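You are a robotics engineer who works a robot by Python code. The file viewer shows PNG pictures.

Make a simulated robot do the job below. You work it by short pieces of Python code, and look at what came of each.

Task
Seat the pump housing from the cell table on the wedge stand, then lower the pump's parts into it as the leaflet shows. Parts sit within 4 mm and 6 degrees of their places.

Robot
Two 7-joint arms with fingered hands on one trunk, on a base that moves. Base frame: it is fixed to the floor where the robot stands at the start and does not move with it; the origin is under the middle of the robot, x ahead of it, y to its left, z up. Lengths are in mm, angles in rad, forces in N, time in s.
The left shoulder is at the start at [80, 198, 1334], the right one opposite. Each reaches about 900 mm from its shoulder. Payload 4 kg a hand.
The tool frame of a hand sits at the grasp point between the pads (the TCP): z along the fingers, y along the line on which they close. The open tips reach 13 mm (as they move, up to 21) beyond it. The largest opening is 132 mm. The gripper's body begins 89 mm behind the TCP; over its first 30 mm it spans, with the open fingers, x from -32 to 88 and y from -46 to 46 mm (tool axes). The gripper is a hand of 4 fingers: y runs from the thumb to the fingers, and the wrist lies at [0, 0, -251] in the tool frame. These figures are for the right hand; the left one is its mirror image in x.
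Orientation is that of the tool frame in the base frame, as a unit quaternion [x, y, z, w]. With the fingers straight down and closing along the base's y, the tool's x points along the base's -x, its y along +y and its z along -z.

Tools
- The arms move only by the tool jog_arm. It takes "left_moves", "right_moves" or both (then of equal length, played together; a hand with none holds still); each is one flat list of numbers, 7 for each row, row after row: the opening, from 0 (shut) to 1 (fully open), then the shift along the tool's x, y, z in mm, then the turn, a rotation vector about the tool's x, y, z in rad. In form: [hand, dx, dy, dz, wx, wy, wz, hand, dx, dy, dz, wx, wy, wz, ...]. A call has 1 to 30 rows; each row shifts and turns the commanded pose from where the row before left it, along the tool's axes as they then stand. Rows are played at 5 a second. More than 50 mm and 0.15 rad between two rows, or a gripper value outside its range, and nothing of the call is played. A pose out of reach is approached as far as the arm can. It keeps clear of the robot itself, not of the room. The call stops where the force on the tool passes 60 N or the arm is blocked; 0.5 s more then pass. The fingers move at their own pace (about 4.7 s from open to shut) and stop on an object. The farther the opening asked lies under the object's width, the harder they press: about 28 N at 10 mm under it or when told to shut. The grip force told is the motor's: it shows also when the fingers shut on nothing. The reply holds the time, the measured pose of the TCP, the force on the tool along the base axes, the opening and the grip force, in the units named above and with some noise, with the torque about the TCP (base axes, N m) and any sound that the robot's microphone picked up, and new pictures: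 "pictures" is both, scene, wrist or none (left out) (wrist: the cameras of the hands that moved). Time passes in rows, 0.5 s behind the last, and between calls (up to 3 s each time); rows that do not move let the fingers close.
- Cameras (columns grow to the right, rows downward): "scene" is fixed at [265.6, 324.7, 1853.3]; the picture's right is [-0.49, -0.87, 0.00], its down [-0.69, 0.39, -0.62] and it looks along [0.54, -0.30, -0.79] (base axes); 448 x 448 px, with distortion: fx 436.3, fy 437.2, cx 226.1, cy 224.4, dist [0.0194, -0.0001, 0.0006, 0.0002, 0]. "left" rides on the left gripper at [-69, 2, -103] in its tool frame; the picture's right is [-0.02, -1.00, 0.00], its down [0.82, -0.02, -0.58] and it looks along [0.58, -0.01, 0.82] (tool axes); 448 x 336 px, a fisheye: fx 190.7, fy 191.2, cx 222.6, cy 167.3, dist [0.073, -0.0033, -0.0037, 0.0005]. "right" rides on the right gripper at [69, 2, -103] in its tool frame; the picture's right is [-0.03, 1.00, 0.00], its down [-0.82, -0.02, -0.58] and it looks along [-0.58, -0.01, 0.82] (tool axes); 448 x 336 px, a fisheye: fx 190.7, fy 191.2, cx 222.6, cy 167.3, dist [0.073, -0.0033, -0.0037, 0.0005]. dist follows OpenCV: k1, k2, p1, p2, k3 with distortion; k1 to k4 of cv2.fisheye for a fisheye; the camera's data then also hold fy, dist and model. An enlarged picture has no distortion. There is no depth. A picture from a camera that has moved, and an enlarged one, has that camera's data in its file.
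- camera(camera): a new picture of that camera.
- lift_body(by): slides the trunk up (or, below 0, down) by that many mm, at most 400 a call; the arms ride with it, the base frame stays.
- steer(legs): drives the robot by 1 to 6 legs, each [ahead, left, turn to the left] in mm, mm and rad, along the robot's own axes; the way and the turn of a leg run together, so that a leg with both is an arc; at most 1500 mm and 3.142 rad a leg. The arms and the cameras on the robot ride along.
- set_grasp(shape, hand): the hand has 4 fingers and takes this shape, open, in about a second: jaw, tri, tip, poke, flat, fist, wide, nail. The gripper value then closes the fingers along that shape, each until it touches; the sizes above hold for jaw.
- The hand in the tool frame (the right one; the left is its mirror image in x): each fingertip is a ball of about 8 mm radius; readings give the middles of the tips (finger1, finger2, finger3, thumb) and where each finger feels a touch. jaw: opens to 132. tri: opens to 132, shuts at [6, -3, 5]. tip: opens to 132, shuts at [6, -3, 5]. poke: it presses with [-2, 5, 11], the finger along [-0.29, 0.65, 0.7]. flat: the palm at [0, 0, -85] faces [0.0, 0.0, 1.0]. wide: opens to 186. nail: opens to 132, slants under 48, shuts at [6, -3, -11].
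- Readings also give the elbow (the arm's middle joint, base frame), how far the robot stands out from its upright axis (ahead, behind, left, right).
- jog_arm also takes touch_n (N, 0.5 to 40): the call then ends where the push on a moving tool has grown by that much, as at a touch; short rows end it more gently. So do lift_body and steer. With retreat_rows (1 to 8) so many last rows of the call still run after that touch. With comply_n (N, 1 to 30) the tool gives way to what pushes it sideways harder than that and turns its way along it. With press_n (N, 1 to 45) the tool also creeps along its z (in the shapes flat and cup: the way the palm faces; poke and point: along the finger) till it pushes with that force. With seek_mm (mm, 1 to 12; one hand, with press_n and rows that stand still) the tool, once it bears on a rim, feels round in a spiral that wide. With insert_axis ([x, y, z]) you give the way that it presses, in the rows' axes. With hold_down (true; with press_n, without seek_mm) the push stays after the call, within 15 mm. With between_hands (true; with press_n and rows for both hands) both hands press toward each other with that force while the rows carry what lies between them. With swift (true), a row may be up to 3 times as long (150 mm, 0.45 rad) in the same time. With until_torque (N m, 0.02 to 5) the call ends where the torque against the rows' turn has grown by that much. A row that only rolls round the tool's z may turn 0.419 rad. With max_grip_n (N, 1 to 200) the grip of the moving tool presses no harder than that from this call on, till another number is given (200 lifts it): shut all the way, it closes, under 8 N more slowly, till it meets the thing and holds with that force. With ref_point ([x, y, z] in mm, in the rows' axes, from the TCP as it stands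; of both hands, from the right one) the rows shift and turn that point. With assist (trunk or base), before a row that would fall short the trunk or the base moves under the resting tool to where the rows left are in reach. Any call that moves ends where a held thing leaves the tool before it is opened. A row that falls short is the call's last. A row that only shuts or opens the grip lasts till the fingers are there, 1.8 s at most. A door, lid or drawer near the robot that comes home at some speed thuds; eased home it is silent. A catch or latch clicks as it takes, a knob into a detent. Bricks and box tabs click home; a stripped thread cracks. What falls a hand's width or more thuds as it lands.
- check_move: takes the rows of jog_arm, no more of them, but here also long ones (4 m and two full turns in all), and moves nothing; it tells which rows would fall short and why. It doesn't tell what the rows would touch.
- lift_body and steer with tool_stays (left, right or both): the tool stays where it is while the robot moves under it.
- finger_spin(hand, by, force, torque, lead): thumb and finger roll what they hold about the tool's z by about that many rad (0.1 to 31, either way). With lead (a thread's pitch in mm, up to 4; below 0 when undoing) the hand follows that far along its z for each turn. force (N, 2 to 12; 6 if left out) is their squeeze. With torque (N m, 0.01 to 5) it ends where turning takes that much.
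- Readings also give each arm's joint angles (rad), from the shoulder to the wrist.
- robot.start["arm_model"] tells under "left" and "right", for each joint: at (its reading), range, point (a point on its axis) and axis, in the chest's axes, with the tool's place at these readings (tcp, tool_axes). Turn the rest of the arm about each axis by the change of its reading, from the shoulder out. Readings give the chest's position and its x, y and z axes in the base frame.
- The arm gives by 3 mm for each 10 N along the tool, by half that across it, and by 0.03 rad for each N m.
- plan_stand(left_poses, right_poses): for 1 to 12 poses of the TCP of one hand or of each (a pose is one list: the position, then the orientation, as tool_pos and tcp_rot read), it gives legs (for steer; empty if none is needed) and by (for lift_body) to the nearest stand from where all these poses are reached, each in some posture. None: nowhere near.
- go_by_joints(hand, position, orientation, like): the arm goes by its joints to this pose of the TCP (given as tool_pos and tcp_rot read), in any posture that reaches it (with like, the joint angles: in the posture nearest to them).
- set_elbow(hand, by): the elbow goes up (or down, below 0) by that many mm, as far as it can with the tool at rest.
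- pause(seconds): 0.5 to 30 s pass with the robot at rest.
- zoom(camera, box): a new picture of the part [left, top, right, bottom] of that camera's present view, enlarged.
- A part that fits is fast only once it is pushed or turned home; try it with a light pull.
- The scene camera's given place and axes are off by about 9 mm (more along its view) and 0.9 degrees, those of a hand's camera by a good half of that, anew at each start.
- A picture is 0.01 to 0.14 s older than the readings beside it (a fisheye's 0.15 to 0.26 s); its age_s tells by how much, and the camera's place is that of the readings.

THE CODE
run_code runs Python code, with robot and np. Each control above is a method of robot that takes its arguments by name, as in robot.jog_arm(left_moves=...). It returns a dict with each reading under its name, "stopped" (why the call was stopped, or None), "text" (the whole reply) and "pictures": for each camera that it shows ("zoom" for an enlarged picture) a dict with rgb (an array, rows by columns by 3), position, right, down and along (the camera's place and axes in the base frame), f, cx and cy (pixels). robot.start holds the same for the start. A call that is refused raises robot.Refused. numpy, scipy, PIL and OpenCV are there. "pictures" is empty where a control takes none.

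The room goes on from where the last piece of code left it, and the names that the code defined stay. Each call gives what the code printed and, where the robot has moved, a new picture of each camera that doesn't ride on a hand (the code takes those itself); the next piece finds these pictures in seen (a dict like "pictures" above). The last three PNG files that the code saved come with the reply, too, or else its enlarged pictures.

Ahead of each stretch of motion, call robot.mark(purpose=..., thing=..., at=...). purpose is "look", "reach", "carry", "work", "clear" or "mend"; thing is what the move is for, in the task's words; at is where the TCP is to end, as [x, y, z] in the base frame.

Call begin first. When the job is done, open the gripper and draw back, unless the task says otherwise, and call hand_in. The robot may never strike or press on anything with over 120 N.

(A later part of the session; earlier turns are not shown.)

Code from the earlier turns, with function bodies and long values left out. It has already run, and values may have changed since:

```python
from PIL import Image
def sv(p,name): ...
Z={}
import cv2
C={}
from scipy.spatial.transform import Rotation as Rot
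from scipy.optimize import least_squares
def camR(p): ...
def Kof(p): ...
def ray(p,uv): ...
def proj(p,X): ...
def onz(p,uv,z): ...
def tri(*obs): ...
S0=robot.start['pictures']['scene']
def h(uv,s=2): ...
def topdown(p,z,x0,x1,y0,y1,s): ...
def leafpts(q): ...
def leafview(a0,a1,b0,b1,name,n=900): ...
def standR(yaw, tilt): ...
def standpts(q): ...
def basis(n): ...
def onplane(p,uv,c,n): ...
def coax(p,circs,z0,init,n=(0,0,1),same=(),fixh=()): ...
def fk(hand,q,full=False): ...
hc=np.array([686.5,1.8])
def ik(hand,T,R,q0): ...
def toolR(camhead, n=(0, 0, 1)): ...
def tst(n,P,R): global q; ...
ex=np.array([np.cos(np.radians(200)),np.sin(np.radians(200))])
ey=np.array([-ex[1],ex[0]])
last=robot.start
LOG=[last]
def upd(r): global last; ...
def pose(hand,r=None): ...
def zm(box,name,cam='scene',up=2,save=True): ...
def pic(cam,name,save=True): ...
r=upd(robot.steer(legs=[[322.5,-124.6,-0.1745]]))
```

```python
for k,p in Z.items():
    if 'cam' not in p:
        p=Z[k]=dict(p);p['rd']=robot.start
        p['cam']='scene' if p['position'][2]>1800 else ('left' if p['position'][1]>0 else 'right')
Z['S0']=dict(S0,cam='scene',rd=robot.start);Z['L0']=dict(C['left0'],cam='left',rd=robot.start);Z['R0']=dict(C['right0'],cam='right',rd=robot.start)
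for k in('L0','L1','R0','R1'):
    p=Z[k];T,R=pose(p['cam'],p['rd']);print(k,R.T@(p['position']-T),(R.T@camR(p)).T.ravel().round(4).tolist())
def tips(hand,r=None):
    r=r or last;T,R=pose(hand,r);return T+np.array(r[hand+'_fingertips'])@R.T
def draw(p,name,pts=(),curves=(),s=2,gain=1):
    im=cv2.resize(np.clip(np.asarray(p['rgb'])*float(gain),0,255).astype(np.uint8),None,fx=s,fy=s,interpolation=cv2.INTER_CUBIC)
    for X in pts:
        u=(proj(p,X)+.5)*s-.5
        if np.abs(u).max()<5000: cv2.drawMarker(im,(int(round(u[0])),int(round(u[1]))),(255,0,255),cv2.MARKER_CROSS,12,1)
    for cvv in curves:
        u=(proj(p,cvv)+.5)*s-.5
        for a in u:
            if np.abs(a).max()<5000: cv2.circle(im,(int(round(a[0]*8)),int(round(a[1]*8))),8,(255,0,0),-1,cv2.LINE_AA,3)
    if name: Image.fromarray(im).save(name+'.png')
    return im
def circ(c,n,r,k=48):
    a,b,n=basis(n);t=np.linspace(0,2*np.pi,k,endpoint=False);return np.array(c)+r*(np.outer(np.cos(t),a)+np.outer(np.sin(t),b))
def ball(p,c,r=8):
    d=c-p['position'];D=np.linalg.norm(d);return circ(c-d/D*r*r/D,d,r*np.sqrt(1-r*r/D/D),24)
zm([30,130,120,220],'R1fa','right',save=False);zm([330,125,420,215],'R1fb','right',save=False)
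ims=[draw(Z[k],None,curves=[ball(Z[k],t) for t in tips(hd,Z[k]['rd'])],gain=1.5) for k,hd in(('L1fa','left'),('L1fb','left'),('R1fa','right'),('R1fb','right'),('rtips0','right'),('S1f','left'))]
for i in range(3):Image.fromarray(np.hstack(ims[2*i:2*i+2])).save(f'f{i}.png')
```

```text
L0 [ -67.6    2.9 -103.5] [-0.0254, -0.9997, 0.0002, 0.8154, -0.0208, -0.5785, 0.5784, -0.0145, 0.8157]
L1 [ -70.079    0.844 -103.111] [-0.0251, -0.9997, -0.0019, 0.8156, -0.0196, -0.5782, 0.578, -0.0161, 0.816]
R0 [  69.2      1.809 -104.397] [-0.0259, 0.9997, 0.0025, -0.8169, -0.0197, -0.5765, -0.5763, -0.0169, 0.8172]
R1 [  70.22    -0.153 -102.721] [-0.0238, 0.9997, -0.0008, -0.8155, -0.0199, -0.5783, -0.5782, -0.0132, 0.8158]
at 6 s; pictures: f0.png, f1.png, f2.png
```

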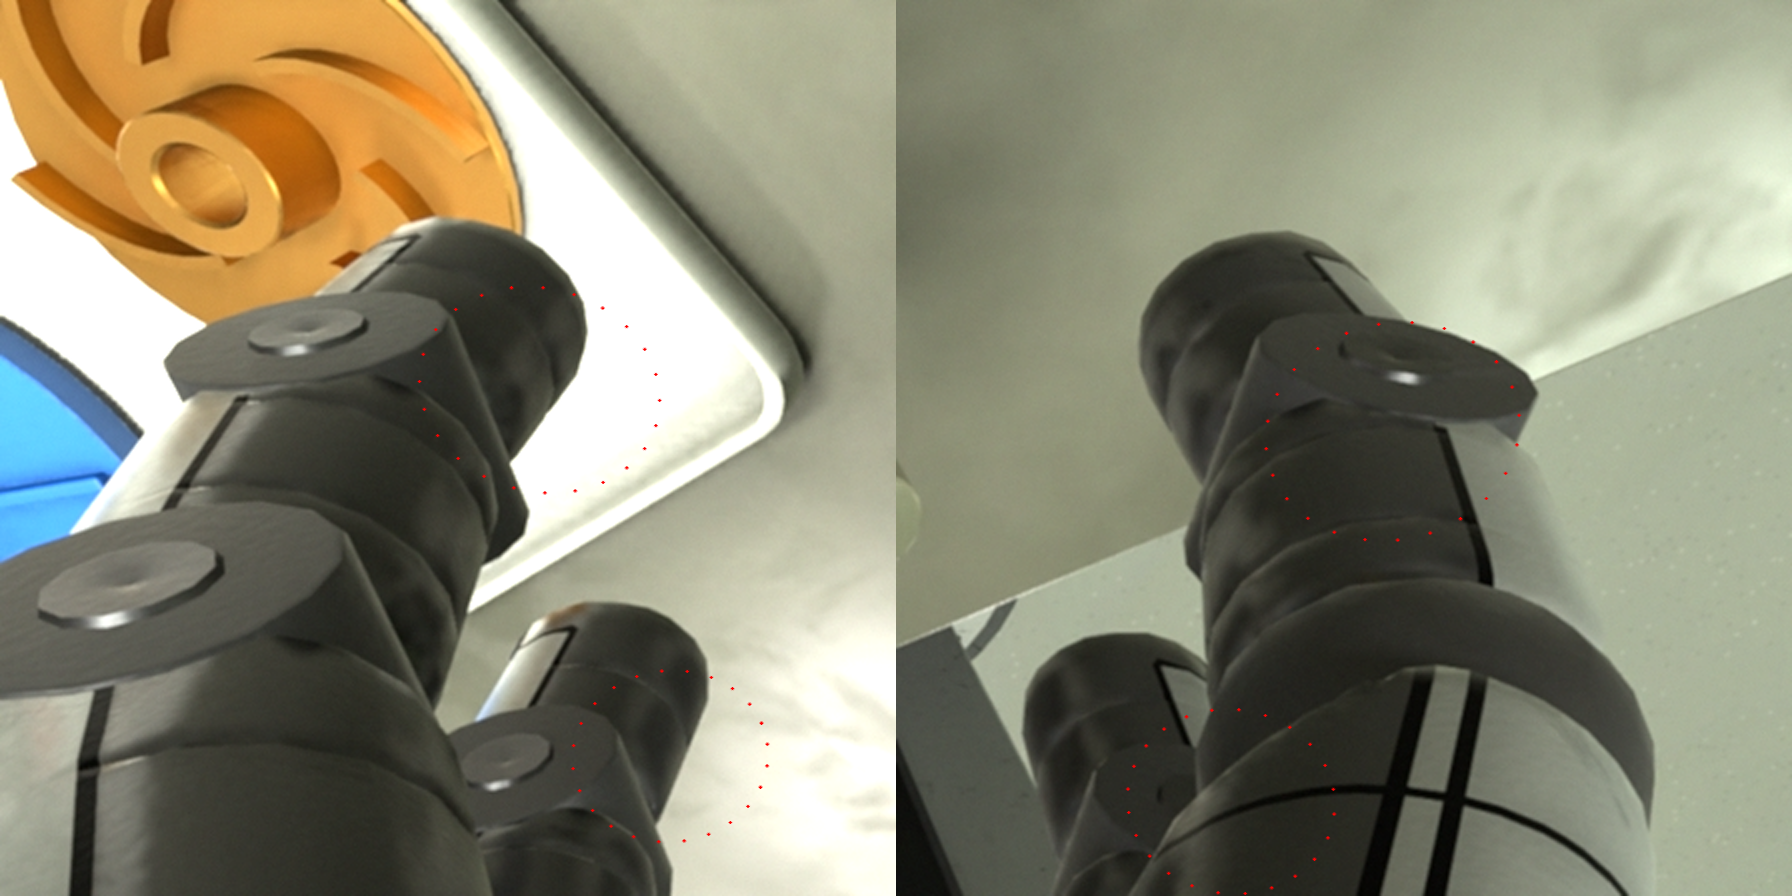

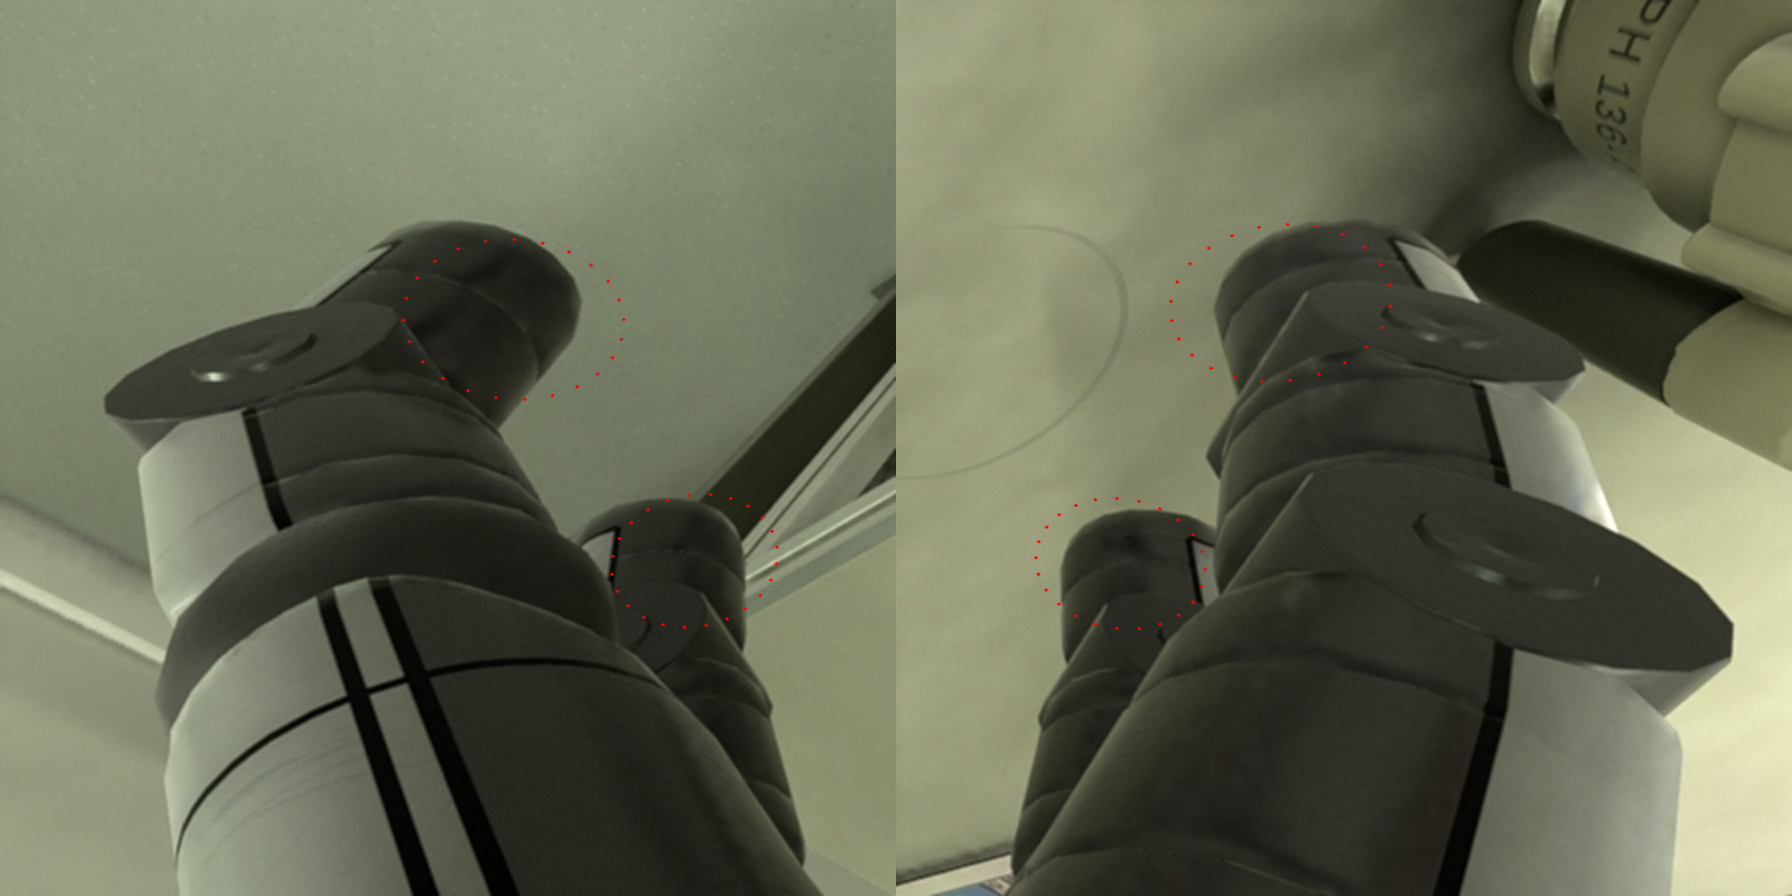

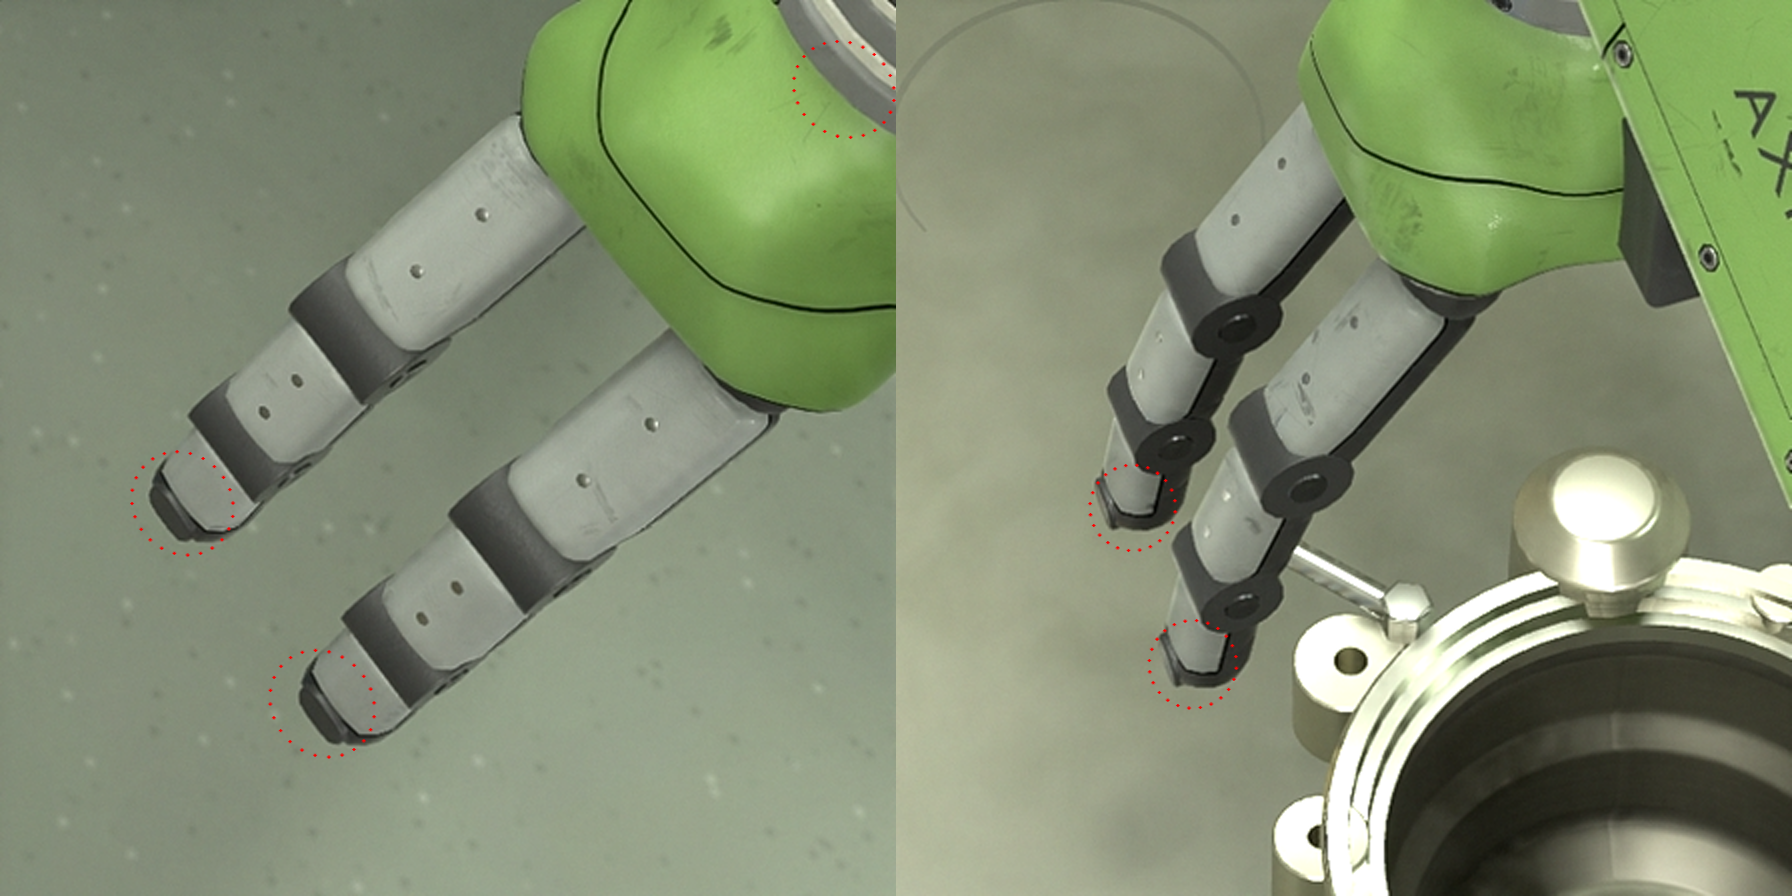

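```python
for r in LOG: print(r['t'],r['left_tool_pos'],r['left_tcp_rot'],r['right_tool_pos'],r['right_tcp_rot'],r['chest position'],r['left_fingertips'])
def orth(M):
    u,_,vt=np.linalg.svd(M);return u@vt
MOUNT={'left':(np.array([-69.2,1.7,-103.3]),orth(np.array([[-0.025,-0.9997,0.0],[0.8157,-0.0202,-0.578],[0.578,-0.015,0.816]]).T)),
       'right':(np.array([69.2,1.7,-103.3]),orth(np.array([[-0.025,0.9997,0.0],[-0.8157,-0.0202,-0.578],[-0.578,-0.015,0.816]]).T))}
MAIN={}
def gkey(p): return (p['cam'],p['rd']['t']) if p['cam']!='scene' else ('scene',0)
for k in('S0','L0','R0','L1','R1'): MAIN[gkey(Z[k])]=Z[k]
CAL={'scene':np.zeros(6),'left':np.zeros(6),'right':np.zeros(6)};GD={}
def rv(w): return cv2.Rodrigues(np.array(w,float))[0]
_tp={}
def toolpose0(g):
    if g not in _tp:
        m=MAIN[g];T,R=pose(g[0],m['rd']);mp,mR=MOUNT[g[0]]
        R2=orth(camR(m))@mR.T;Rm=orth(R+R2);T2=m['position']-Rm@mp
        _tp[g]=((T+T2)/2,Rm)
    return _tp[g]
def toolpose(g,gd=None):
    T,R=toolpose0(g);d=(GD if gd is None else gd).get(g,np.zeros(6));return T+d[:3],rv(d[3:]/1000)@R
def cor(p,cal=None,gd=None,tool=False):
    cal=cal or CAL;g=gkey(p);d=cal[g[0]];q=dict(p)
    if g[0]=='scene':
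        q['position']=p['position']+d[:3];Rc=rv(d[3:]/1000)@camR(p)
    else:
        mp,mR=MOUNT[g[0]];rel=orth(camR(MAIN[g])).T@orth(camR(p))
        T,R=(np.zeros(3),np.eye(3)) if tool else toolpose(g,gd)
        q['position']=T+R@(mp+d[:3]);Rc=R@rv(d[3:]/1000)@mR@rel
    q['right'],q['down'],q['along']=Rc.T;return q
OBS={ # name: [(pic,(u,v) in 2x pixels,sigma)]
'lugL':[('hous2',(132,268),2),('L1h',(224,323),2)],
'lugR':[('hous2',(802,548),2),('L1h',(680,752),2),('r1',(427,425),2)],
'hex':[('hous2',(190,208),3),('L1h',(291,310),3)],
'knob':[('hous2',(386,104),4),('L1h',(561,267),4)],
'lev':[('hous2',(63,153),3),('L1h',(168,158),3)],
'sFL':[('stand',(124,248),2),('R1s',(666,698),2)],
'sFR':[('stand',(413,80),2),('R1s',(300,754),2)],
'sNR':[('stand',(819,510),2),('R1s',(130,341),2)],
'sNL':[('stand',(532,692),2),('R1s',(548,254),2)],
'boss':[('stand',(478,341),3),('R1s',(423,576),3)],
'washer':[('small',(693,270),2),('L1t',(117,360),2)],
'imp1':[('imp',(274.5,283.5),2),('L1t',(320,579),2)],
'imp2':[('imp',(622,480),2),('L1t',(508,722),2),('L1fa',(200,185),3)],
'dif':[('shaft',(615.5,746),2),('L1t',(156,650),2)],
'cover':[('cover',(408,400),2),('L1t',(407,821),2)],
'trayNR':[('tray',(870,444),3),('L1t',(662,782),3)],
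'trayNL':[('tray',(494,832),3),('r2',(638,153),3)],
'led':[('b1',(606,390),2),('b3',(223,234),2)],
'scr':[('b1',(312,306),2),('b3',(533,337),2)],
'lfcap':[('l4',(548,505),3),('R1s',(154,751),3)],
}
TIPOBS=[('L1fa','left',0,(465,322),10),('L1fa','left',1,(610,688),10),('L1fb','left',3,(1268-896,340),10),('L1fb','left',2,(1128-896,725),10),
('R1fa','right',3,(470,300),12),('R1fa','right',2,(662,565),12),('R1fb','right',0,(1330-896,300),12),('R1fb','right',1,(1145-896,575),12),
('rtips0','right',0,(200+148,690),12),('rtips0','right',1,(200,492),12),('S1f','left',0,(1143-896,488),12),('S1f','left',1,(1205-896,645),12)]
PTS={}
EXTRA=[]  # functions of (P,cal,gd)
def bundle(verbose=True):
    global CAL,GD
    names=list(OBS);pics=sorted({o[0] for n in names for o in OBS[n]}|{o[0] for o in TIPOBS})
    gs=sorted({gkey(Z[k]) for k in pics if Z[k]['cam']!='scene'})
    for n in names:
        if n not in PTS: PTS[n]=tri(*[(cor(Z[k]),h(uv)) for k,uv,s in OBS[n]])[0]
    x0=np.r_[CAL['scene'],CAL['left'],CAL['right'],np.ravel([GD.get(g,np.zeros(6)) for g in gs]),np.ravel([PTS[n] for n in names])]
    def un(x):
        return dict(scene=x[:6],left=x[6:12],right=x[12:18]),{g:x[18+6*i:24+6*i] for i,g in enumerate(gs)},dict(zip(names,x[18+6*len(gs):].reshape(-1,3)))
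    lab=[]
    def f(x):
        cal,gd,P=un(x);cp={k:cor(Z[k],cal,gd) for k in pics};out=[];lab.clear()
        for n in names:
            for k,uv,s in OBS[n]: out.append((proj(cp[k],P[n])-h(uv))*2/s);lab.append((n,k))
        for k,hd,i,uv,s in TIPOBS:
            if Z[k]['cam']==hd: e=proj(cor(Z[k],cal,gd,True),Z[k]['rd'][hd+'_fingertips'][i])
            else: e=proj(cp[k],tips(hd,Z[k]['rd'])[i])
            out.append((e-h(uv))*2/s);lab.append(('tip%d'%i,k))
        out+=[cal['scene']/[6,6,7,9,9,9],cal['left']/[3.5,3.5,3.5,6,6,6],cal['right']/[3.5,3.5,3.5,6,6,6]];lab.extend(['pS','pL','pR'])
        for g in gs: out.append(gd[g]/[.5,.5,.5,1.2,1.2,1.2]);lab.append(g)
        for e in EXTRA: out.append(np.atleast_1d(e(P,cal,gd)));lab.append('extra')
        f.out=out;return np.concatenate(out)
    s=least_squares(f,x0,loss='soft_l1',f_scale=2);f(s.x);CAL,gd,P=un(s.x);GD.update(gd);PTS.update(P)
    sd=np.sqrt(np.diag(np.linalg.inv(s.jac.T@s.jac)))
    for i,c in enumerate(('scene','left','right')):print(c,CAL[c].round(1),'+-',sd[6*i:6*i+6].round(1))
    for l,o in zip(lab,f.out):
        if np.abs(o).max()>1.8:print('  res',l,o.round(1))
    if verbose:
        for n,d in zip(names,sd[18+6*len(gs):].reshape(-1,3)):print(n,PTS[n].round(1),d.round(1))
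EXTRA.append(lambda P,c,g:np.array([P['imp1'][2]-P['imp2'][2],P['lugL'][2]-P['lugR'][2],P['sFL'][2]-P['sFR'][2],P['sNL'][2]-P['sNR'][2]])/.5)
bundle()
```

```text
0.0 [399.4, 226.9, 987.2] [0.0, 1.0, 0.0, 0.0] [369.8, -120.2, 986.8] [0.0, 1.0, 0.001, 0.0] [1.6, 0.2, 1333.6] [[-18.4, 73.7, 5.1], [18.5, 74.2, 5.0], [17.8, -73.7, 4.7], [-17.7, -74.1, 4.7]]
0.9 [399.1, 226.7, 987.6] [0.0, 1.0, 0.0, -0.001] [369.5, -120.4, 987.3] [0.0, 1.0, 0.001, -0.001] [1.6, 0.2, 1333.6] [[-18.4, 73.7, 5.1], [18.5, 74.2, 5.0], [17.8, -73.7, 4.7], [-17.7, -74.1, 4.7]]
1.8 [399.1, 226.7, 987.6] [0.0, 1.0, 0.0, -0.001] [369.5, -120.4, 987.3] [0.0, 1.0, 0.001, -0.001] [1.6, 0.2, 1333.6] [[-18.4, 73.7, 5.1], [18.5, 74.2, 5.0], [17.8, -73.7, 4.7], [-17.7, -74.1, 4.7]]
3.2 [399.5, 226.3, 1055.8] [0.0, 1.0, 0.0, -0.001] [370.4, -120.3, 1057.5] [0.0, 1.0, 0.001, -0.001] [1.1, 0.2, 1401.9] [[-18.4, 73.7, 5.1], [18.5, 74.2, 5.0], [17.8, -73.7, 4.7], [-17.7, -74.1, 4.7]]
6.2 [736.9, 2.8, 1056.8] [0.089, 0.996, 0.001, 0.0] [647.8, -334.4, 1056.0] [0.09, 0.996, 0.0, -0.002] [306.3, -151.9, 1401.0] [[-18.4, 73.7, 5.1], [18.5, 74.2, 5.0], [17.8, -73.7, 4.7], [-17.7, -74.1, 4.7]]
scene [ 3.3  1.7 -6.   1.7  1.5 -3.5] +- [3.4 3.2 3.5 3.5 3.7 2.6]
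left [ 2.2 -7.6 -5.4  8.2  5.5  0. ] +- [0.6 0.8 0.7 4.1 3.5 3.1]
right [-2.3 -1.7  4.4  2.3  1.7 -4.7] +- [0.7 1.1 0.7 4.1 3.1 3.3]
  res pL [ 0.6 -2.2 -1.5  1.4  0.9  0. ]
lugL [752.8  34.7 985. ] [0.7 0.7 0.9]
lugR [635.7 -43.9 984.9] [0.7 0.6 0.8]
hex [755.2  20.5 992.9] [0.7 0.7 1.2]
knob [755.9 -25.5 995.4] [0.8 0.8 1.6]
lev [780.7  34.6 989.6] [0.7 0.8 1.3]
sFL [1035.2 -228.8  980.1] [2.1 1.3 1.8]
sFR [1052.1 -330.5  980.1] [2.4 1.4 1.8]
sNR [ 896.3 -354.2  944.6] [2.  1.2 1.7]
sNL [ 880.8 -252.9  944.9] [1.6 1.  1.7]
boss [ 965.7 -291.6  975. ] [2.2 1.2 1.8]
washer [917.1 272.7 910.8] [1.7 1.3 2. ]
imp1 [838.  246.6 922.1] [1.3 1.2 1.5]
imp2 [758.  201.2 922.1] [1.  1.  1.4]
dif [824.6 366.9 920.1] [1.6 1.5 2.2]
cover [706.5 313.5 923.5] [1.4 1.2 2.1]
trayNR [703.3 128.5 915.3] [1.6 1.6 2.9]
trayNL [616.5 366.3 913.7] [1.9 1.8 2.9]
led [ 139.1 -128.   240.1] [ 3.8  3.3 11.6]
scr [199.4 108.1 239.2] [ 3.2  2.8 10.3]
lfcap [1174.6 -385.6  929.6] [3.8 2.2 2.8]
at 6 s; pictures: none, as the robot has not moved
```

```python
def fitcirc(obs,c0,r0,n=(0,0,1),freen=False,tool=False,fixr=None):
    ps=[(cor(Z[k],tool=tool),h(pts)) for k,pts in obs];a,b,n=basis(n)
    def nn(q):
        v=n+(a*q[4]+b*q[5] if freen else 0);return v/np.linalg.norm(v)
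    def f(q): return np.concatenate([(np.linalg.norm(onplane(p,pts,q[:3],nn(q))-q[:3],axis=1)-q[3]) for p,pts in ps]+[[0 if fixr is None else 10*(q[3]-fixr)],q[4:]*.01])
    s=least_squares(f,np.r_[c0,r0,0,0]);return s.x[:3],s.x[3],nn(s.x),np.abs(s.fun).max()
print('rim',fitcirc([('hous2',[(470,165),(784,460),(108,450),(445,742),(690,250),(210,240)]),('L1h',[(420,293),(146,555),(455,816),(758,555),(690,712),(215,383)])],[687,3,990],65))
print('in',fitcirc([('hous2',[(440,232),(720,470),(166,465),(600,275)]),('L1h',[(440,344),(208,560),(455,749),(698,555),(300,700)])],[687,3,982],54))
print('hole',fitcirc([('hous2',[(415,542),(538,655),(300,640),(500,575),(335,572)]),('L1h',[(452,361),(366,440),(455,523),(539,440)])],[687,3,912],25))
print('floor',fitcirc([('hous2',[(415,489),(595,640),(244,620),(540,535)]),('L1h',[(321,440),(455,563),(583,440)])],[687,3,912],37))
HC=np.array([687.,3.,900.])
pl=cor(Z['L1h']);ps=cor(Z['hous2'])
for a,b in[((455,607),(400,410)),((455,657),(400,358)),((455,686),(400,320))]:
    s=least_squares(lambda q:[np.linalg.norm(onz(pl,h(a),q[0])[:2]-HC[:2])-q[1],np.linalg.norm(onz(ps,h(b),q[0])[:2]-HC[:2])-q[1]],[940,45]);print(s.x)
for n,uv in dict(L=[(224,323),(160,315)],R=[(680,752),(700,779)],m1=[(146,501),(102,492)],s1=[(162,614),(131,618)],m2=[(222,713),(190,730)],s2=[(371,790),(365,813)],s3=[(748,553),(786,550)],s4=[(692,402),(722,380)]).items():
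    P=onz(pl,h(uv),985)[:,:2]-HC[:2];print(n,np.hypot(*P.T),np.degrees(np.arctan2(P[0,1],P[0,0]))%360)
d=PTS['lugR']-PTS['lugL'];print('lugline',np.degrees(np.arctan2(d[1],d[0]))%360)
up=(PTS['sFL']+PTS['sFR']-PTS['sNL']-PTS['sNR'])/2;lf=(PTS['sFL']-PTS['sFR']+PTS['sNL']-PTS['sNR'])/2
ns=np.cross(up,lf);ns/=np.linalg.norm(ns);SC=(PTS['sFL']+PTS['sFR']+PTS['sNL']+PTS['sNR'])/4
print(SC,ns,np.degrees(np.arccos(ns[2])),np.degrees(np.arctan2(up[1],up[0])),np.degrees(np.arctan2(lf[1],lf[0])),np.linalg.norm(up),np.linalg.norm(lf),(PTS['boss']-SC)@np.c_[up/160,lf/103,ns])
```

```text
rim (array([688.671,   2.746, 985.99 ]), np.float64(64.63099099308673), array([0., 0., 1.]), np.float64(2.2332903279763343))
in (array([689.806,   2.067, 977.371]), np.float64(52.75748938013151), array([0., 0., 1.]), np.float64(2.00151852640586))
hole (array([688.401,   3.541, 906.989]), np.float64(24.137422359893115), array([0., 0., 1.]), np.float64(0.24065137126626723))
floor (array([688.191,   3.756, 909.346]), np.float64(36.00315335497856), array([0., 0., 1.]), np.float64(0.15633749289254695))
[755.37 151.1 ]
[917.65   63.489]
[931.305  64.204]
L [72.876 80.887] 25.75813318992659
R [69.028 79.35 ] 222.57665105094455
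m1 [66.618 75.169] 59.644520861778034
s1 [63.61  70.549] 83.64562574656082
m2 [62.395 72.106] 110.35532332363165
s2 [59.059 67.16 ] 150.21016459159097
s3 [62.344 70.155] 272.3250639010605
s4 [63.664 70.261] 306.14216287007105
lugline 213.9136687543645
[ 966.125 -291.579  962.428] [-0.217 -0.036  0.976] 12.69567899278603 8.774075262405669 99.08587750053846 160.83668032462373 102.83613912438027 [ 2.349  0.047 12.339]
at 6 s; pictures: none, as the robot has not moved
```

```python
HC=np.array([688.3,3.6,900.])
lugs=[]
for n,uv in dict(L=[(224,323),(160,315)],R=[(680,752),(700,779)],m1=[(146,501),(102,492)],s1=[(162,614),(131,618)],m2=[(222,713),(190,730)],s2=[(371,790),(365,813)],s3=[(748,553),(786,550)],s4=[(692,402),(722,380)]).items():
    P=onz(pl,h(uv),985)[:,:2]-HC[:2];lugs.append((P[0],np.linalg.norm(P[1]-P[0])))
lugs+=[(PTS['knob'][:2]-HC[:2],17),(PTS['hex'][:2]-HC[:2],5)]
res=[]
for th in range(0,180):
    for dx in range(-4,5):
        y=np.array([np.cos(np.radians(th)),np.sin(np.radians(th))]);x=np.array([-y[1],y[0]])
        cl=[min(np.linalg.norm(x*(a+dx)+y*s*np.sqrt(72**2-(a+dx)**2)-c)-r_-8 for c,r_ in lugs) for a in(18,-18) for s in(1,-1)]
        res.append((round(min(cl),1),th,dx,np.round(cl,1).tolist()))
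print(*sorted(res)[::-1][:8],sep='\n');print(sorted([r for r in res if r[2]==0])[::-1][:3])
from scipy.interpolate import PchipInterpolator
from scipy.spatial.transform import Slerp
OPEN={'left':1.,'right':1.}
def cur(hand):
    g=(hand,last['t'])
    if g not in MAIN:
        p=pic(hand,'_',False);MAIN[g]=p
    return toolpose(g)
def plan(hand,wps,op=None,n=None,step=42,turn=.135,ease=True,start=None):
    T0,R0=start or cur(hand);Ts=[T0]+[np.array(w[0],float) for w in wps];Rs=[R0]
    for w in wps: Rs.append(Rs[-1] if w[1] is None else w[1])
    cost=[max(np.linalg.norm(Ts[i+1]-Ts[i])/step,Rot.from_matrix(Rs[i].T@Rs[i+1]).magnitude()/turn,1e-3) for i in range(len(wps))]
    s=np.r_[0,np.cumsum(cost)];P=PchipInterpolator(s,np.array(Ts));S=Slerp(s,Rot.from_matrix(np.array(Rs)))
    N=n or max(1,int(np.ceil(s[-1])))
    while True:
        w=np.ones(N)
        if ease and N>=3:w[0]=w[-1]=.5
        t=np.clip(np.cumsum(w)/w.sum()*s[-1],0,s[-1]);rows=[];T,R=T0,R0;poses=[]
        for i,ti in enumerate(t):
            T1,R1=P(ti),S(ti).as_matrix()
            rows.append(np.r_[OPEN[hand] if op is None else op,R.T@(T1-T),Rot.from_matrix(R.T@R1).as_rotvec()]);T,R=T1,R1;poses.append((T,R))
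        rows=np.array(rows)
        if np.linalg.norm(rows[:,1:4],axis=1).max()<49.5 and np.linalg.norm(rows[:,4:],axis=1).max()<.149:break
        if n: raise ValueError('too few rows')
        N+=1
    plan.poses=poses;return rows
def fl(rows): return [float(x) for x in np.ravel(rows)]
def show(hand,r=None):
    r=r or last;T,R=pose(hand,r)
    print(hand,'t',r['t'],'stop',r['stopped'],T,'z',R[:,2],'xh',round(np.degrees(np.arctan2(R[1,0],R[0,0])),1),'F',r[hand+'_contact_force'],'M',r[hand+'_wrist_torque'],'w',r[hand+'_gripper_width'],'g',r[hand+'_grip_force'],'\n  tips',r[hand+'_fingertips'],'q',r[hand+'_joint angles'],'chest',r['chest position'])
    for l in r['text'].split('\n'):
        if l.split(':')[0] not in robot.start: print('  |',l)
def jog(left=None,right=None,**kw):
    a={}
    for hd,rows in(('left',left),('right',right)):
        if rows is not None:a[hd+'_moves']=fl(rows)
    r=upd(robot.jog_arm(**a,**kw))
    for hd,rows in(('left',left),('right',right)):
        if rows is not None:OPEN[hd]=float(np.reshape(rows,(-1,7))[-1,0]);show(hd,r)
    return r
def chk(left=None,right=None):
    a={hd+'_moves':fl(rows) for hd,rows in(('left',left),('right',right)) if rows is not None};print(robot.check_move(**a)['text'])
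rl=plan('left',[([800,200,1075],toolR(300)),([860,340,1075],toolR(235))],op=.3);print(len(rl))
rr=plan('right',[([668,-170,1056],toolR(-7)),([688,0,1040],toolR(-3))],n=len(rl))
chk(rl,rr)
```

```text
(np.float64(-0.2), 117, -4, [3.9, 3.6, -0.2, -0.1])
(np.float64(-1.0), 117, -3, [4.7, 2.8, -1.0, -0.9])
(np.float64(-1.0), 116, -4, [2.8, 2.6, 0.7, -1.0])
(np.float64(-1.2), 118, -4, [4.9, 4.6, -1.2, 0.9])
(np.float64(-1.6), 87, -1, [-1.6, 6.8, -1.6, 0.1])
(np.float64(-1.8), 117, -2, [5.6, 1.9, -1.8, -1.6])
(np.float64(-1.8), 116, -3, [3.7, 1.8, -0.1, -1.8])
(np.float64(-1.8), 88, -2, [-1.8, 4.9, -1.4, 1.9])
[(np.float64(-1.8), 86, 0, [-1.5, 8.8, -1.8, -1.6]), (np.float64(-2.4), 87, 0, [-2.4, 7.7, -0.7, -0.7]), (np.float64(-2.8), 85, 0, [-0.5, 9.9, -2.8, -2.5])]
15
left hand would fall short: row 1, 2, 3, 4, 5, 6, 7, 8, 9, 10, 11, 12, 13 (row 1: the arm would meet the robot's body; short by 13.0 mm and 0.052 rad; another posture of the arm reaches the last pose; with assist the robot looks for a place from which the rows are in reach)
right hand would fall short: row 12, 13 (row 12: the arm would meet the other arm; short by 10.0 mm and 0.0 rad; no clear posture reaches the last pose from here; it does with the base 0.0 mm ahead and 100.0 to the left; it does with the tool turned by [0.384, 0.349, 0.0] rad about the base axes; with assist the robot looks for a place from which the rows are in reach)
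left fingertips at the last pose, as now bent (base frame): [[908.0, 283.0, 1070.0], [929.0, 313.0, 1070.0], [808.0, 398.0, 1070.0], [787.0, 368.0, 1070.0]]
right fingertips at the last pose, as now bent (base frame): [[672.0, 103.0, 1053.0], [708.0, 101.0, 1053.0], [698.0, -101.0, 1054.0], [662.0, -98.0, 1055.0]]
at 6 s; pictures: scene
```

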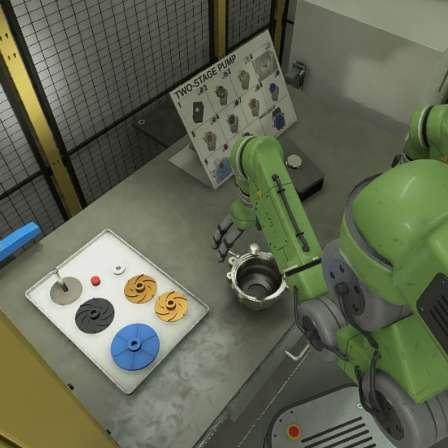

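```python
rl=plan('left',[([830,40,1062],toolR(-35)),([880,200,1070],toolR(290)),([860,350,1070],toolR(235))],op=.3);print(len(rl));chk(rl)
rr=plan('right',[([690,-170,1056],toolR(-7)),([688,3,1030],toolR(-3))],n=len(rl));chk(rl,rr)
rr2=plan('right',[([690,-170,1056],toolR(-7)),([688,3,1030],toolR(-3))]);print(len(rr2))
def pad(rows,n,hand,front=False):
    z=np.zeros((n-len(rows),7));z[:,0]=OPEN[hand] if front else rows[-1,0];return np.vstack([z,rows] if front else [rows,z])
rr3=plan('right',[([688,3,980],None)],start=plan.poses[-1])
rr4=plan('right',[([700,-10,1020],None),([830,-170,1075],toolR(35)),(SC+ns*115,toolR(76,ns))],start=plan.poses[-1]);print(len(rr3),len(rr4))
A=np.vstack([pad(rr2,16,'right',True),rr3,rr4])[:30];chk(pad(rl,len(A),'left'),A)
```

```text
15
every row is in reach
left fingertips at the last pose, as now bent (base frame): [[908.0, 293.0, 1065.0], [929.0, 323.0, 1065.0], [808.0, 408.0, 1065.0], [787.0, 378.0, 1065.0]]
every row is in reach
left fingertips at the last pose, as now bent (base frame): [[908.0, 293.0, 1065.0], [929.0, 323.0, 1065.0], [808.0, 408.0, 1065.0], [787.0, 378.0, 1065.0]]
right fingertips at the last pose, as now bent (base frame): [[672.0, 106.0, 1043.0], [708.0, 104.0, 1044.0], [698.0, -98.0, 1044.0], [662.0, -95.0, 1046.0]]
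9
2 13
every row is in reach
left fingertips at the last pose, as now bent (base frame): [[908.0, 293.0, 1065.0], [929.0, 323.0, 1065.0], [808.0, 408.0, 1065.0], [787.0, 378.0, 1065.0]]
right fingertips at the last pose, as now bent (base frame): [[829.0, -272.0, 1069.0], [839.0, -238.0, 1072.0], [1028.0, -299.0, 1109.0], [1016.0, -333.0, 1108.0]]
at 6 s; pictures: scene
```

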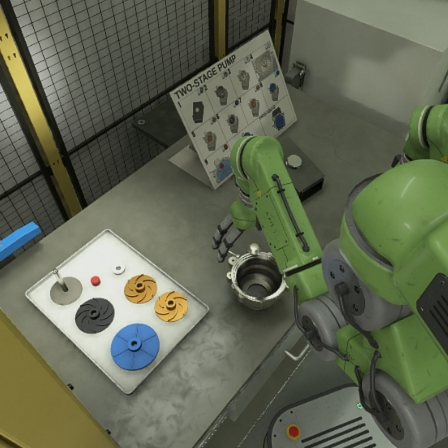

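```python
zm([0,205,75,280],'blue')
for uv in[(572,405),(600,445),(515,407),(597,453)]:
    print(ray(cor(Z['r2']),h(uv)),tri((cor(Z['S0']),(36,224)),(cor(Z['r2']),h(uv))))
```

```text
[ 0.72   0.685 -0.109] (array([ 973.264,  439.826, 1027.269]), [67.0801809947755, 67.08018099477535])
[ 0.724  0.685 -0.08 ] (array([ 963.042,  434.811, 1048.704]), [59.08002105338258, 59.08002105338245])
[ 0.752  0.649 -0.112] (array([1010.746,  434.572, 1010.73 ]), [49.71930255865387, 49.71930255865383])
[ 0.729  0.68  -0.075] (array([ 965.813,  433.108, 1050.727]), [55.31572124850484, 55.31572124850479])
at 6 s; pictures: blue.png
```

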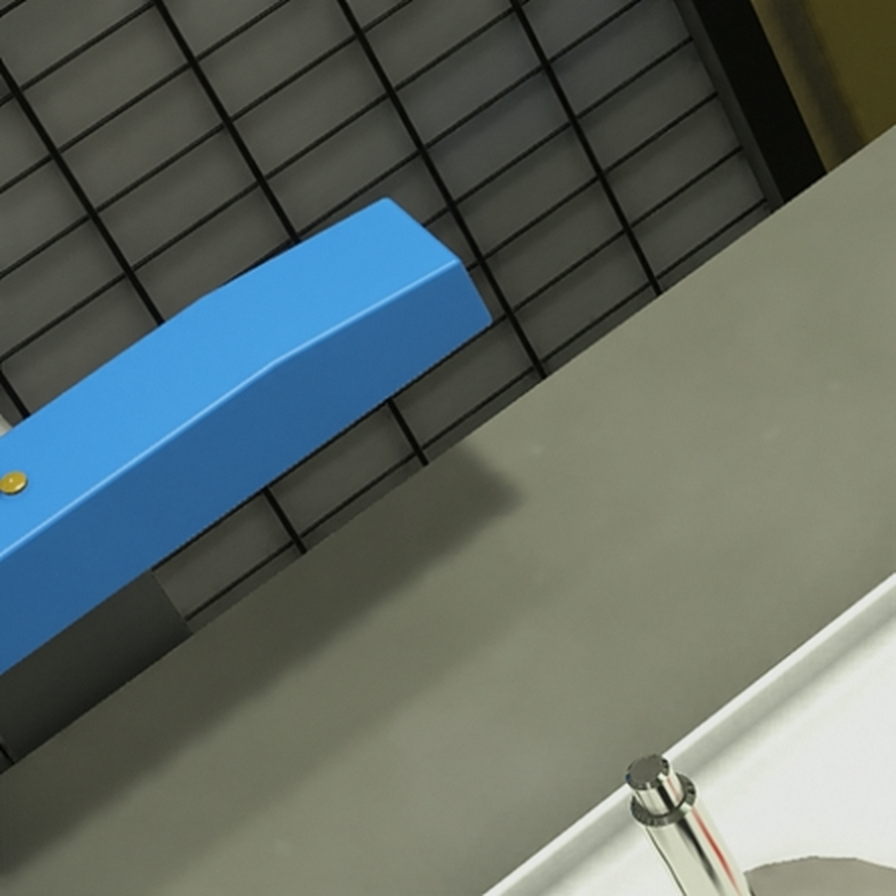

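```python
print(onz(cor(Z['blue']),h([(458,260),(0,555)]),1020),onz(cor(Z['blue']),h([(491,322),(0,672)]),980))
rl=plan('left',[([830,40,1062],toolR(-35)),([880,200,1068],toolR(290)),([865,350,1060],toolR(235))],op=.3)
rr=plan('right',[([690,-170,1056],toolR(-7)),([688,3,1030],toolR(-3))],n=len(rl),op=.85)
robot.mark(purpose='reach',thing='pump housing',at=[688,3,980])
jog(rl,rr);cur('left');cur('right');pic('left','L2');pic('right','R2');zm([130,60,320,250],'R2h','right');
```

```text
[[1045.188  403.048 1020.   ]
 [1017.114  497.942 1020.   ]] [[1063.126  405.064  980.   ]
 [1024.645  512.259  980.   ]]
left t 10.2 stop None [ 864.6  353.9 1058.7] z [-0.004 -0.    -1.   ] xh 54.9 F [0.0, 0.4, 0.3] M [0.03, 0.03, 0.01] w 39.8 g 0.2 
  tips [[-18.1, 26.4, 4.4], [18.1, 27.4, 5.1], [17.9, -26.8, 5.1], [-17.9, -28.3, 5.1]] q [0.801, 0.497, 0.777, 0.67, 1.007, -2.534, -0.229] chest [307.3, -148.0, 1398.4]
  | left joints allow a turn about the tool's z of: [2.967, -3.491]
  | right joints allow a turn about the tool's z of: [1.745, -4.712]
right t 10.2 stop None [ 684.8    4.4 1031.2] z [ 0.002  0.002 -1.   ] xh 177.1 F [0.3, -0.1, 0.6] M [-0.01, -0.04, 0.0] w 157.3 g 0.1 
  tips [[18.0, 87.8, -2.7], [-18.8, 88.7, -2.9], [-17.4, -87.3, -2.5], [17.4, -86.7, -2.8]] q [-1.0, 0.143, 1.082, 0.71, 2.155, 2.501, 1.459] chest [307.3, -148.0, 1398.4]
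  | left joints allow a turn about the tool's z of: [2.967, -3.491]
  | right joints allow a turn about the tool's z of: [1.745, -4.712]
at 10 s; pictures: scene, L2.png, R2.png, R2h.png
```

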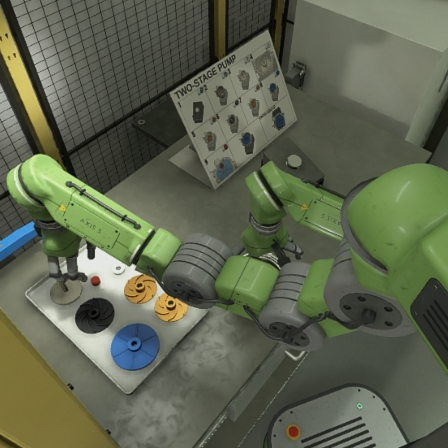

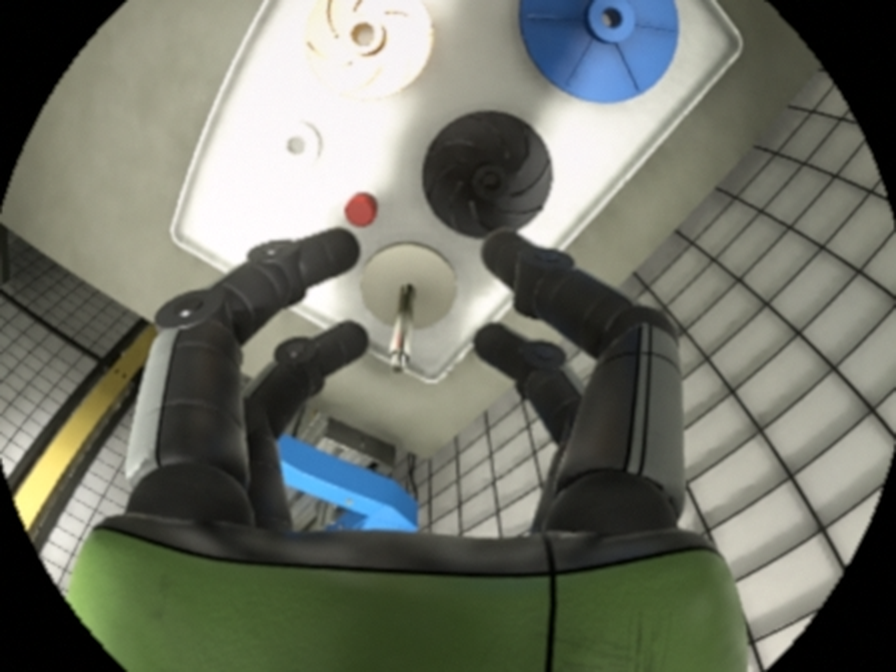

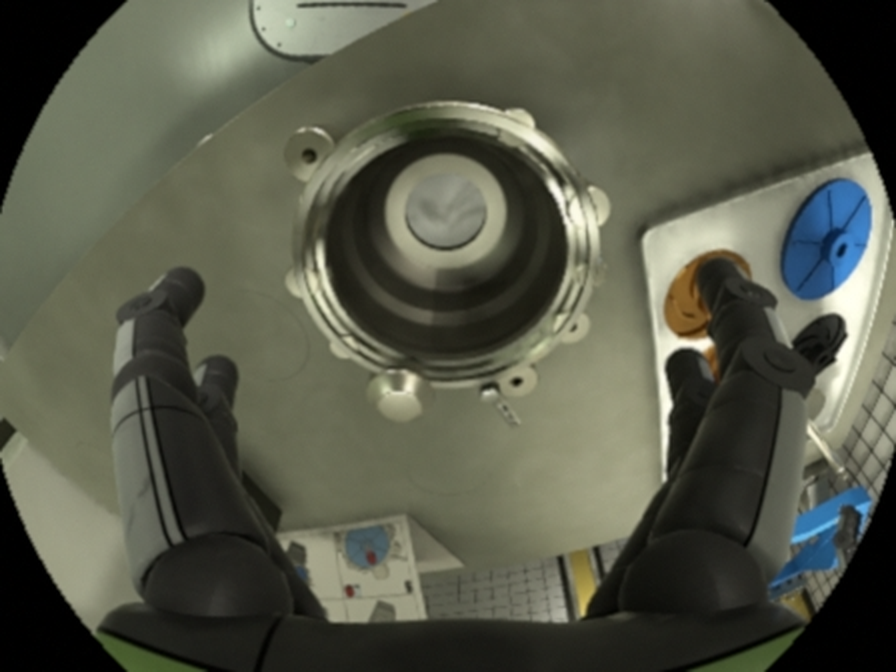

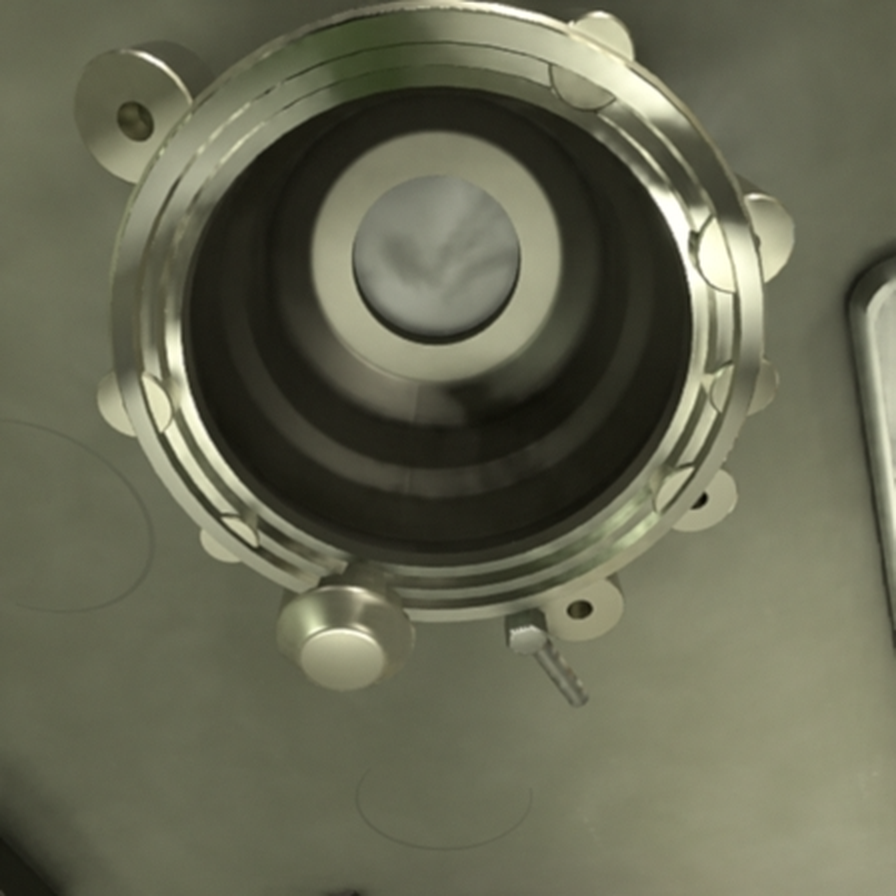

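```python
OBS['lugL'].append(('R2h',(580,609),2));OBS['lugR'].append(('R2h',(136,121),2));OBS['hex'].append(('R2h',(528,640),3));OBS['knob'].append(('R2h',(344,660),4));OBS['lev'].append(('R2h',(580,702),3))
bundle(False)
print({k:PTS[k].round(1) for k in('lugL','lugR','boss')})
print('rim',fitcirc([('R2h',[(440,7),(114,290),(470,620),(762,290),(200,96),(690,485),(190,505)]),('L1h',[(420,293),(146,555),(455,816),(758,555),(690,712),(215,383)])],[687,3,990],65))
print('in',fitcirc([('R2h',[(440,86),(189,320),(445,566),(692,320)]),('L1h',[(440,344),(208,560),(455,749),(698,555),(300,700)])],[687,3,982],54))
print('hole',fitcirc([('R2h',[(437,175),(352,258),(437,344),(521,258)]),('hous2',[(415,542),(538,655),(300,640),(500,575),(335,572)]),('L1h',[(452,361),(366,440),(455,523),(539,440)])],[687,3,912],25))
print('floor',fitcirc([('R2h',[(437,131),(312,255),(437,381),(562,255)]),('hous2',[(415,489),(595,640),(244,620),(540,535)]),('L1h',[(321,440),(455,563),(583,440)])],[687,3,912],37))
pr=cor(Z['R2h'])
for a,b in[((437,426),(271,255)),((437,468),(248,285)),((437,497),(229,290)),((440,553),(191,315))]:
    s=least_squares(lambda q:[np.linalg.norm(onz(pr,h(a),q[0])[:2]-HC[:2])-q[1],np.linalg.norm(onz(pr,h(b),q[0])[:2]-HC[:2])-q[1]],[940,45]);print(s.x)
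print(cur('right'))
zm([165,105,245,195],'L2s','left');zm([60,100,230,270],'L2f','left');zm([30,220,110,300],'S2f');
```

```text
scene [ 3.   1.7 -5.6  1.7  1.3 -3.7] +- [3.4 3.1 3.4 3.3 3.7 2.5]
left [ 2.3 -7.6 -5.6  8.1  4.8 -0.4] +- [0.6 0.7 0.7 4.1 3.4 2.9]
right [-2.4 -1.3  4.7  2.1  0.8 -2.8] +- [0.6 0.9 0.7 4.  3.  2.6]
  res pL [ 0.6 -2.2 -1.6  1.3  0.8 -0.1]
{'lugL': array([752.7,  34.6, 985.4]), 'lugR': array([635.6, -44.3, 985.2]), 'boss': array([ 965.8, -292. ,  975.2])}
rim (array([687.918,   2.915, 985.107]), np.float64(64.82131872142705), array([0., 0., 1.]), np.float64(2.584327251431205))
in (array([689.179,   2.97 , 976.48 ]), np.float64(53.10291675457092), array([0., 0., 1.]), np.float64(2.082496905935521))
hole (array([688.136,   3.214, 906.795]), np.float64(24.31327972198765), array([0., 0., 1.]), np.float64(0.5859388989133656))
floor (array([688.033,   3.356, 909.426]), np.float64(35.8938286185817), array([0., 0., 1.]), np.float64(0.5896845019356434))
[917.536  46.629]
[939.413  48.536]
[951.538  50.571]
[972.587  53.98 ]
(array([ 685.616,    4.095, 1030.872]), array([[-0.999,  0.051,  0.001],
       [ 0.051,  0.999,  0.001],
       [-0.001,  0.001, -1.   ]]))
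at 10 s; pictures: L2s.png, L2f.png, S2f.png
```

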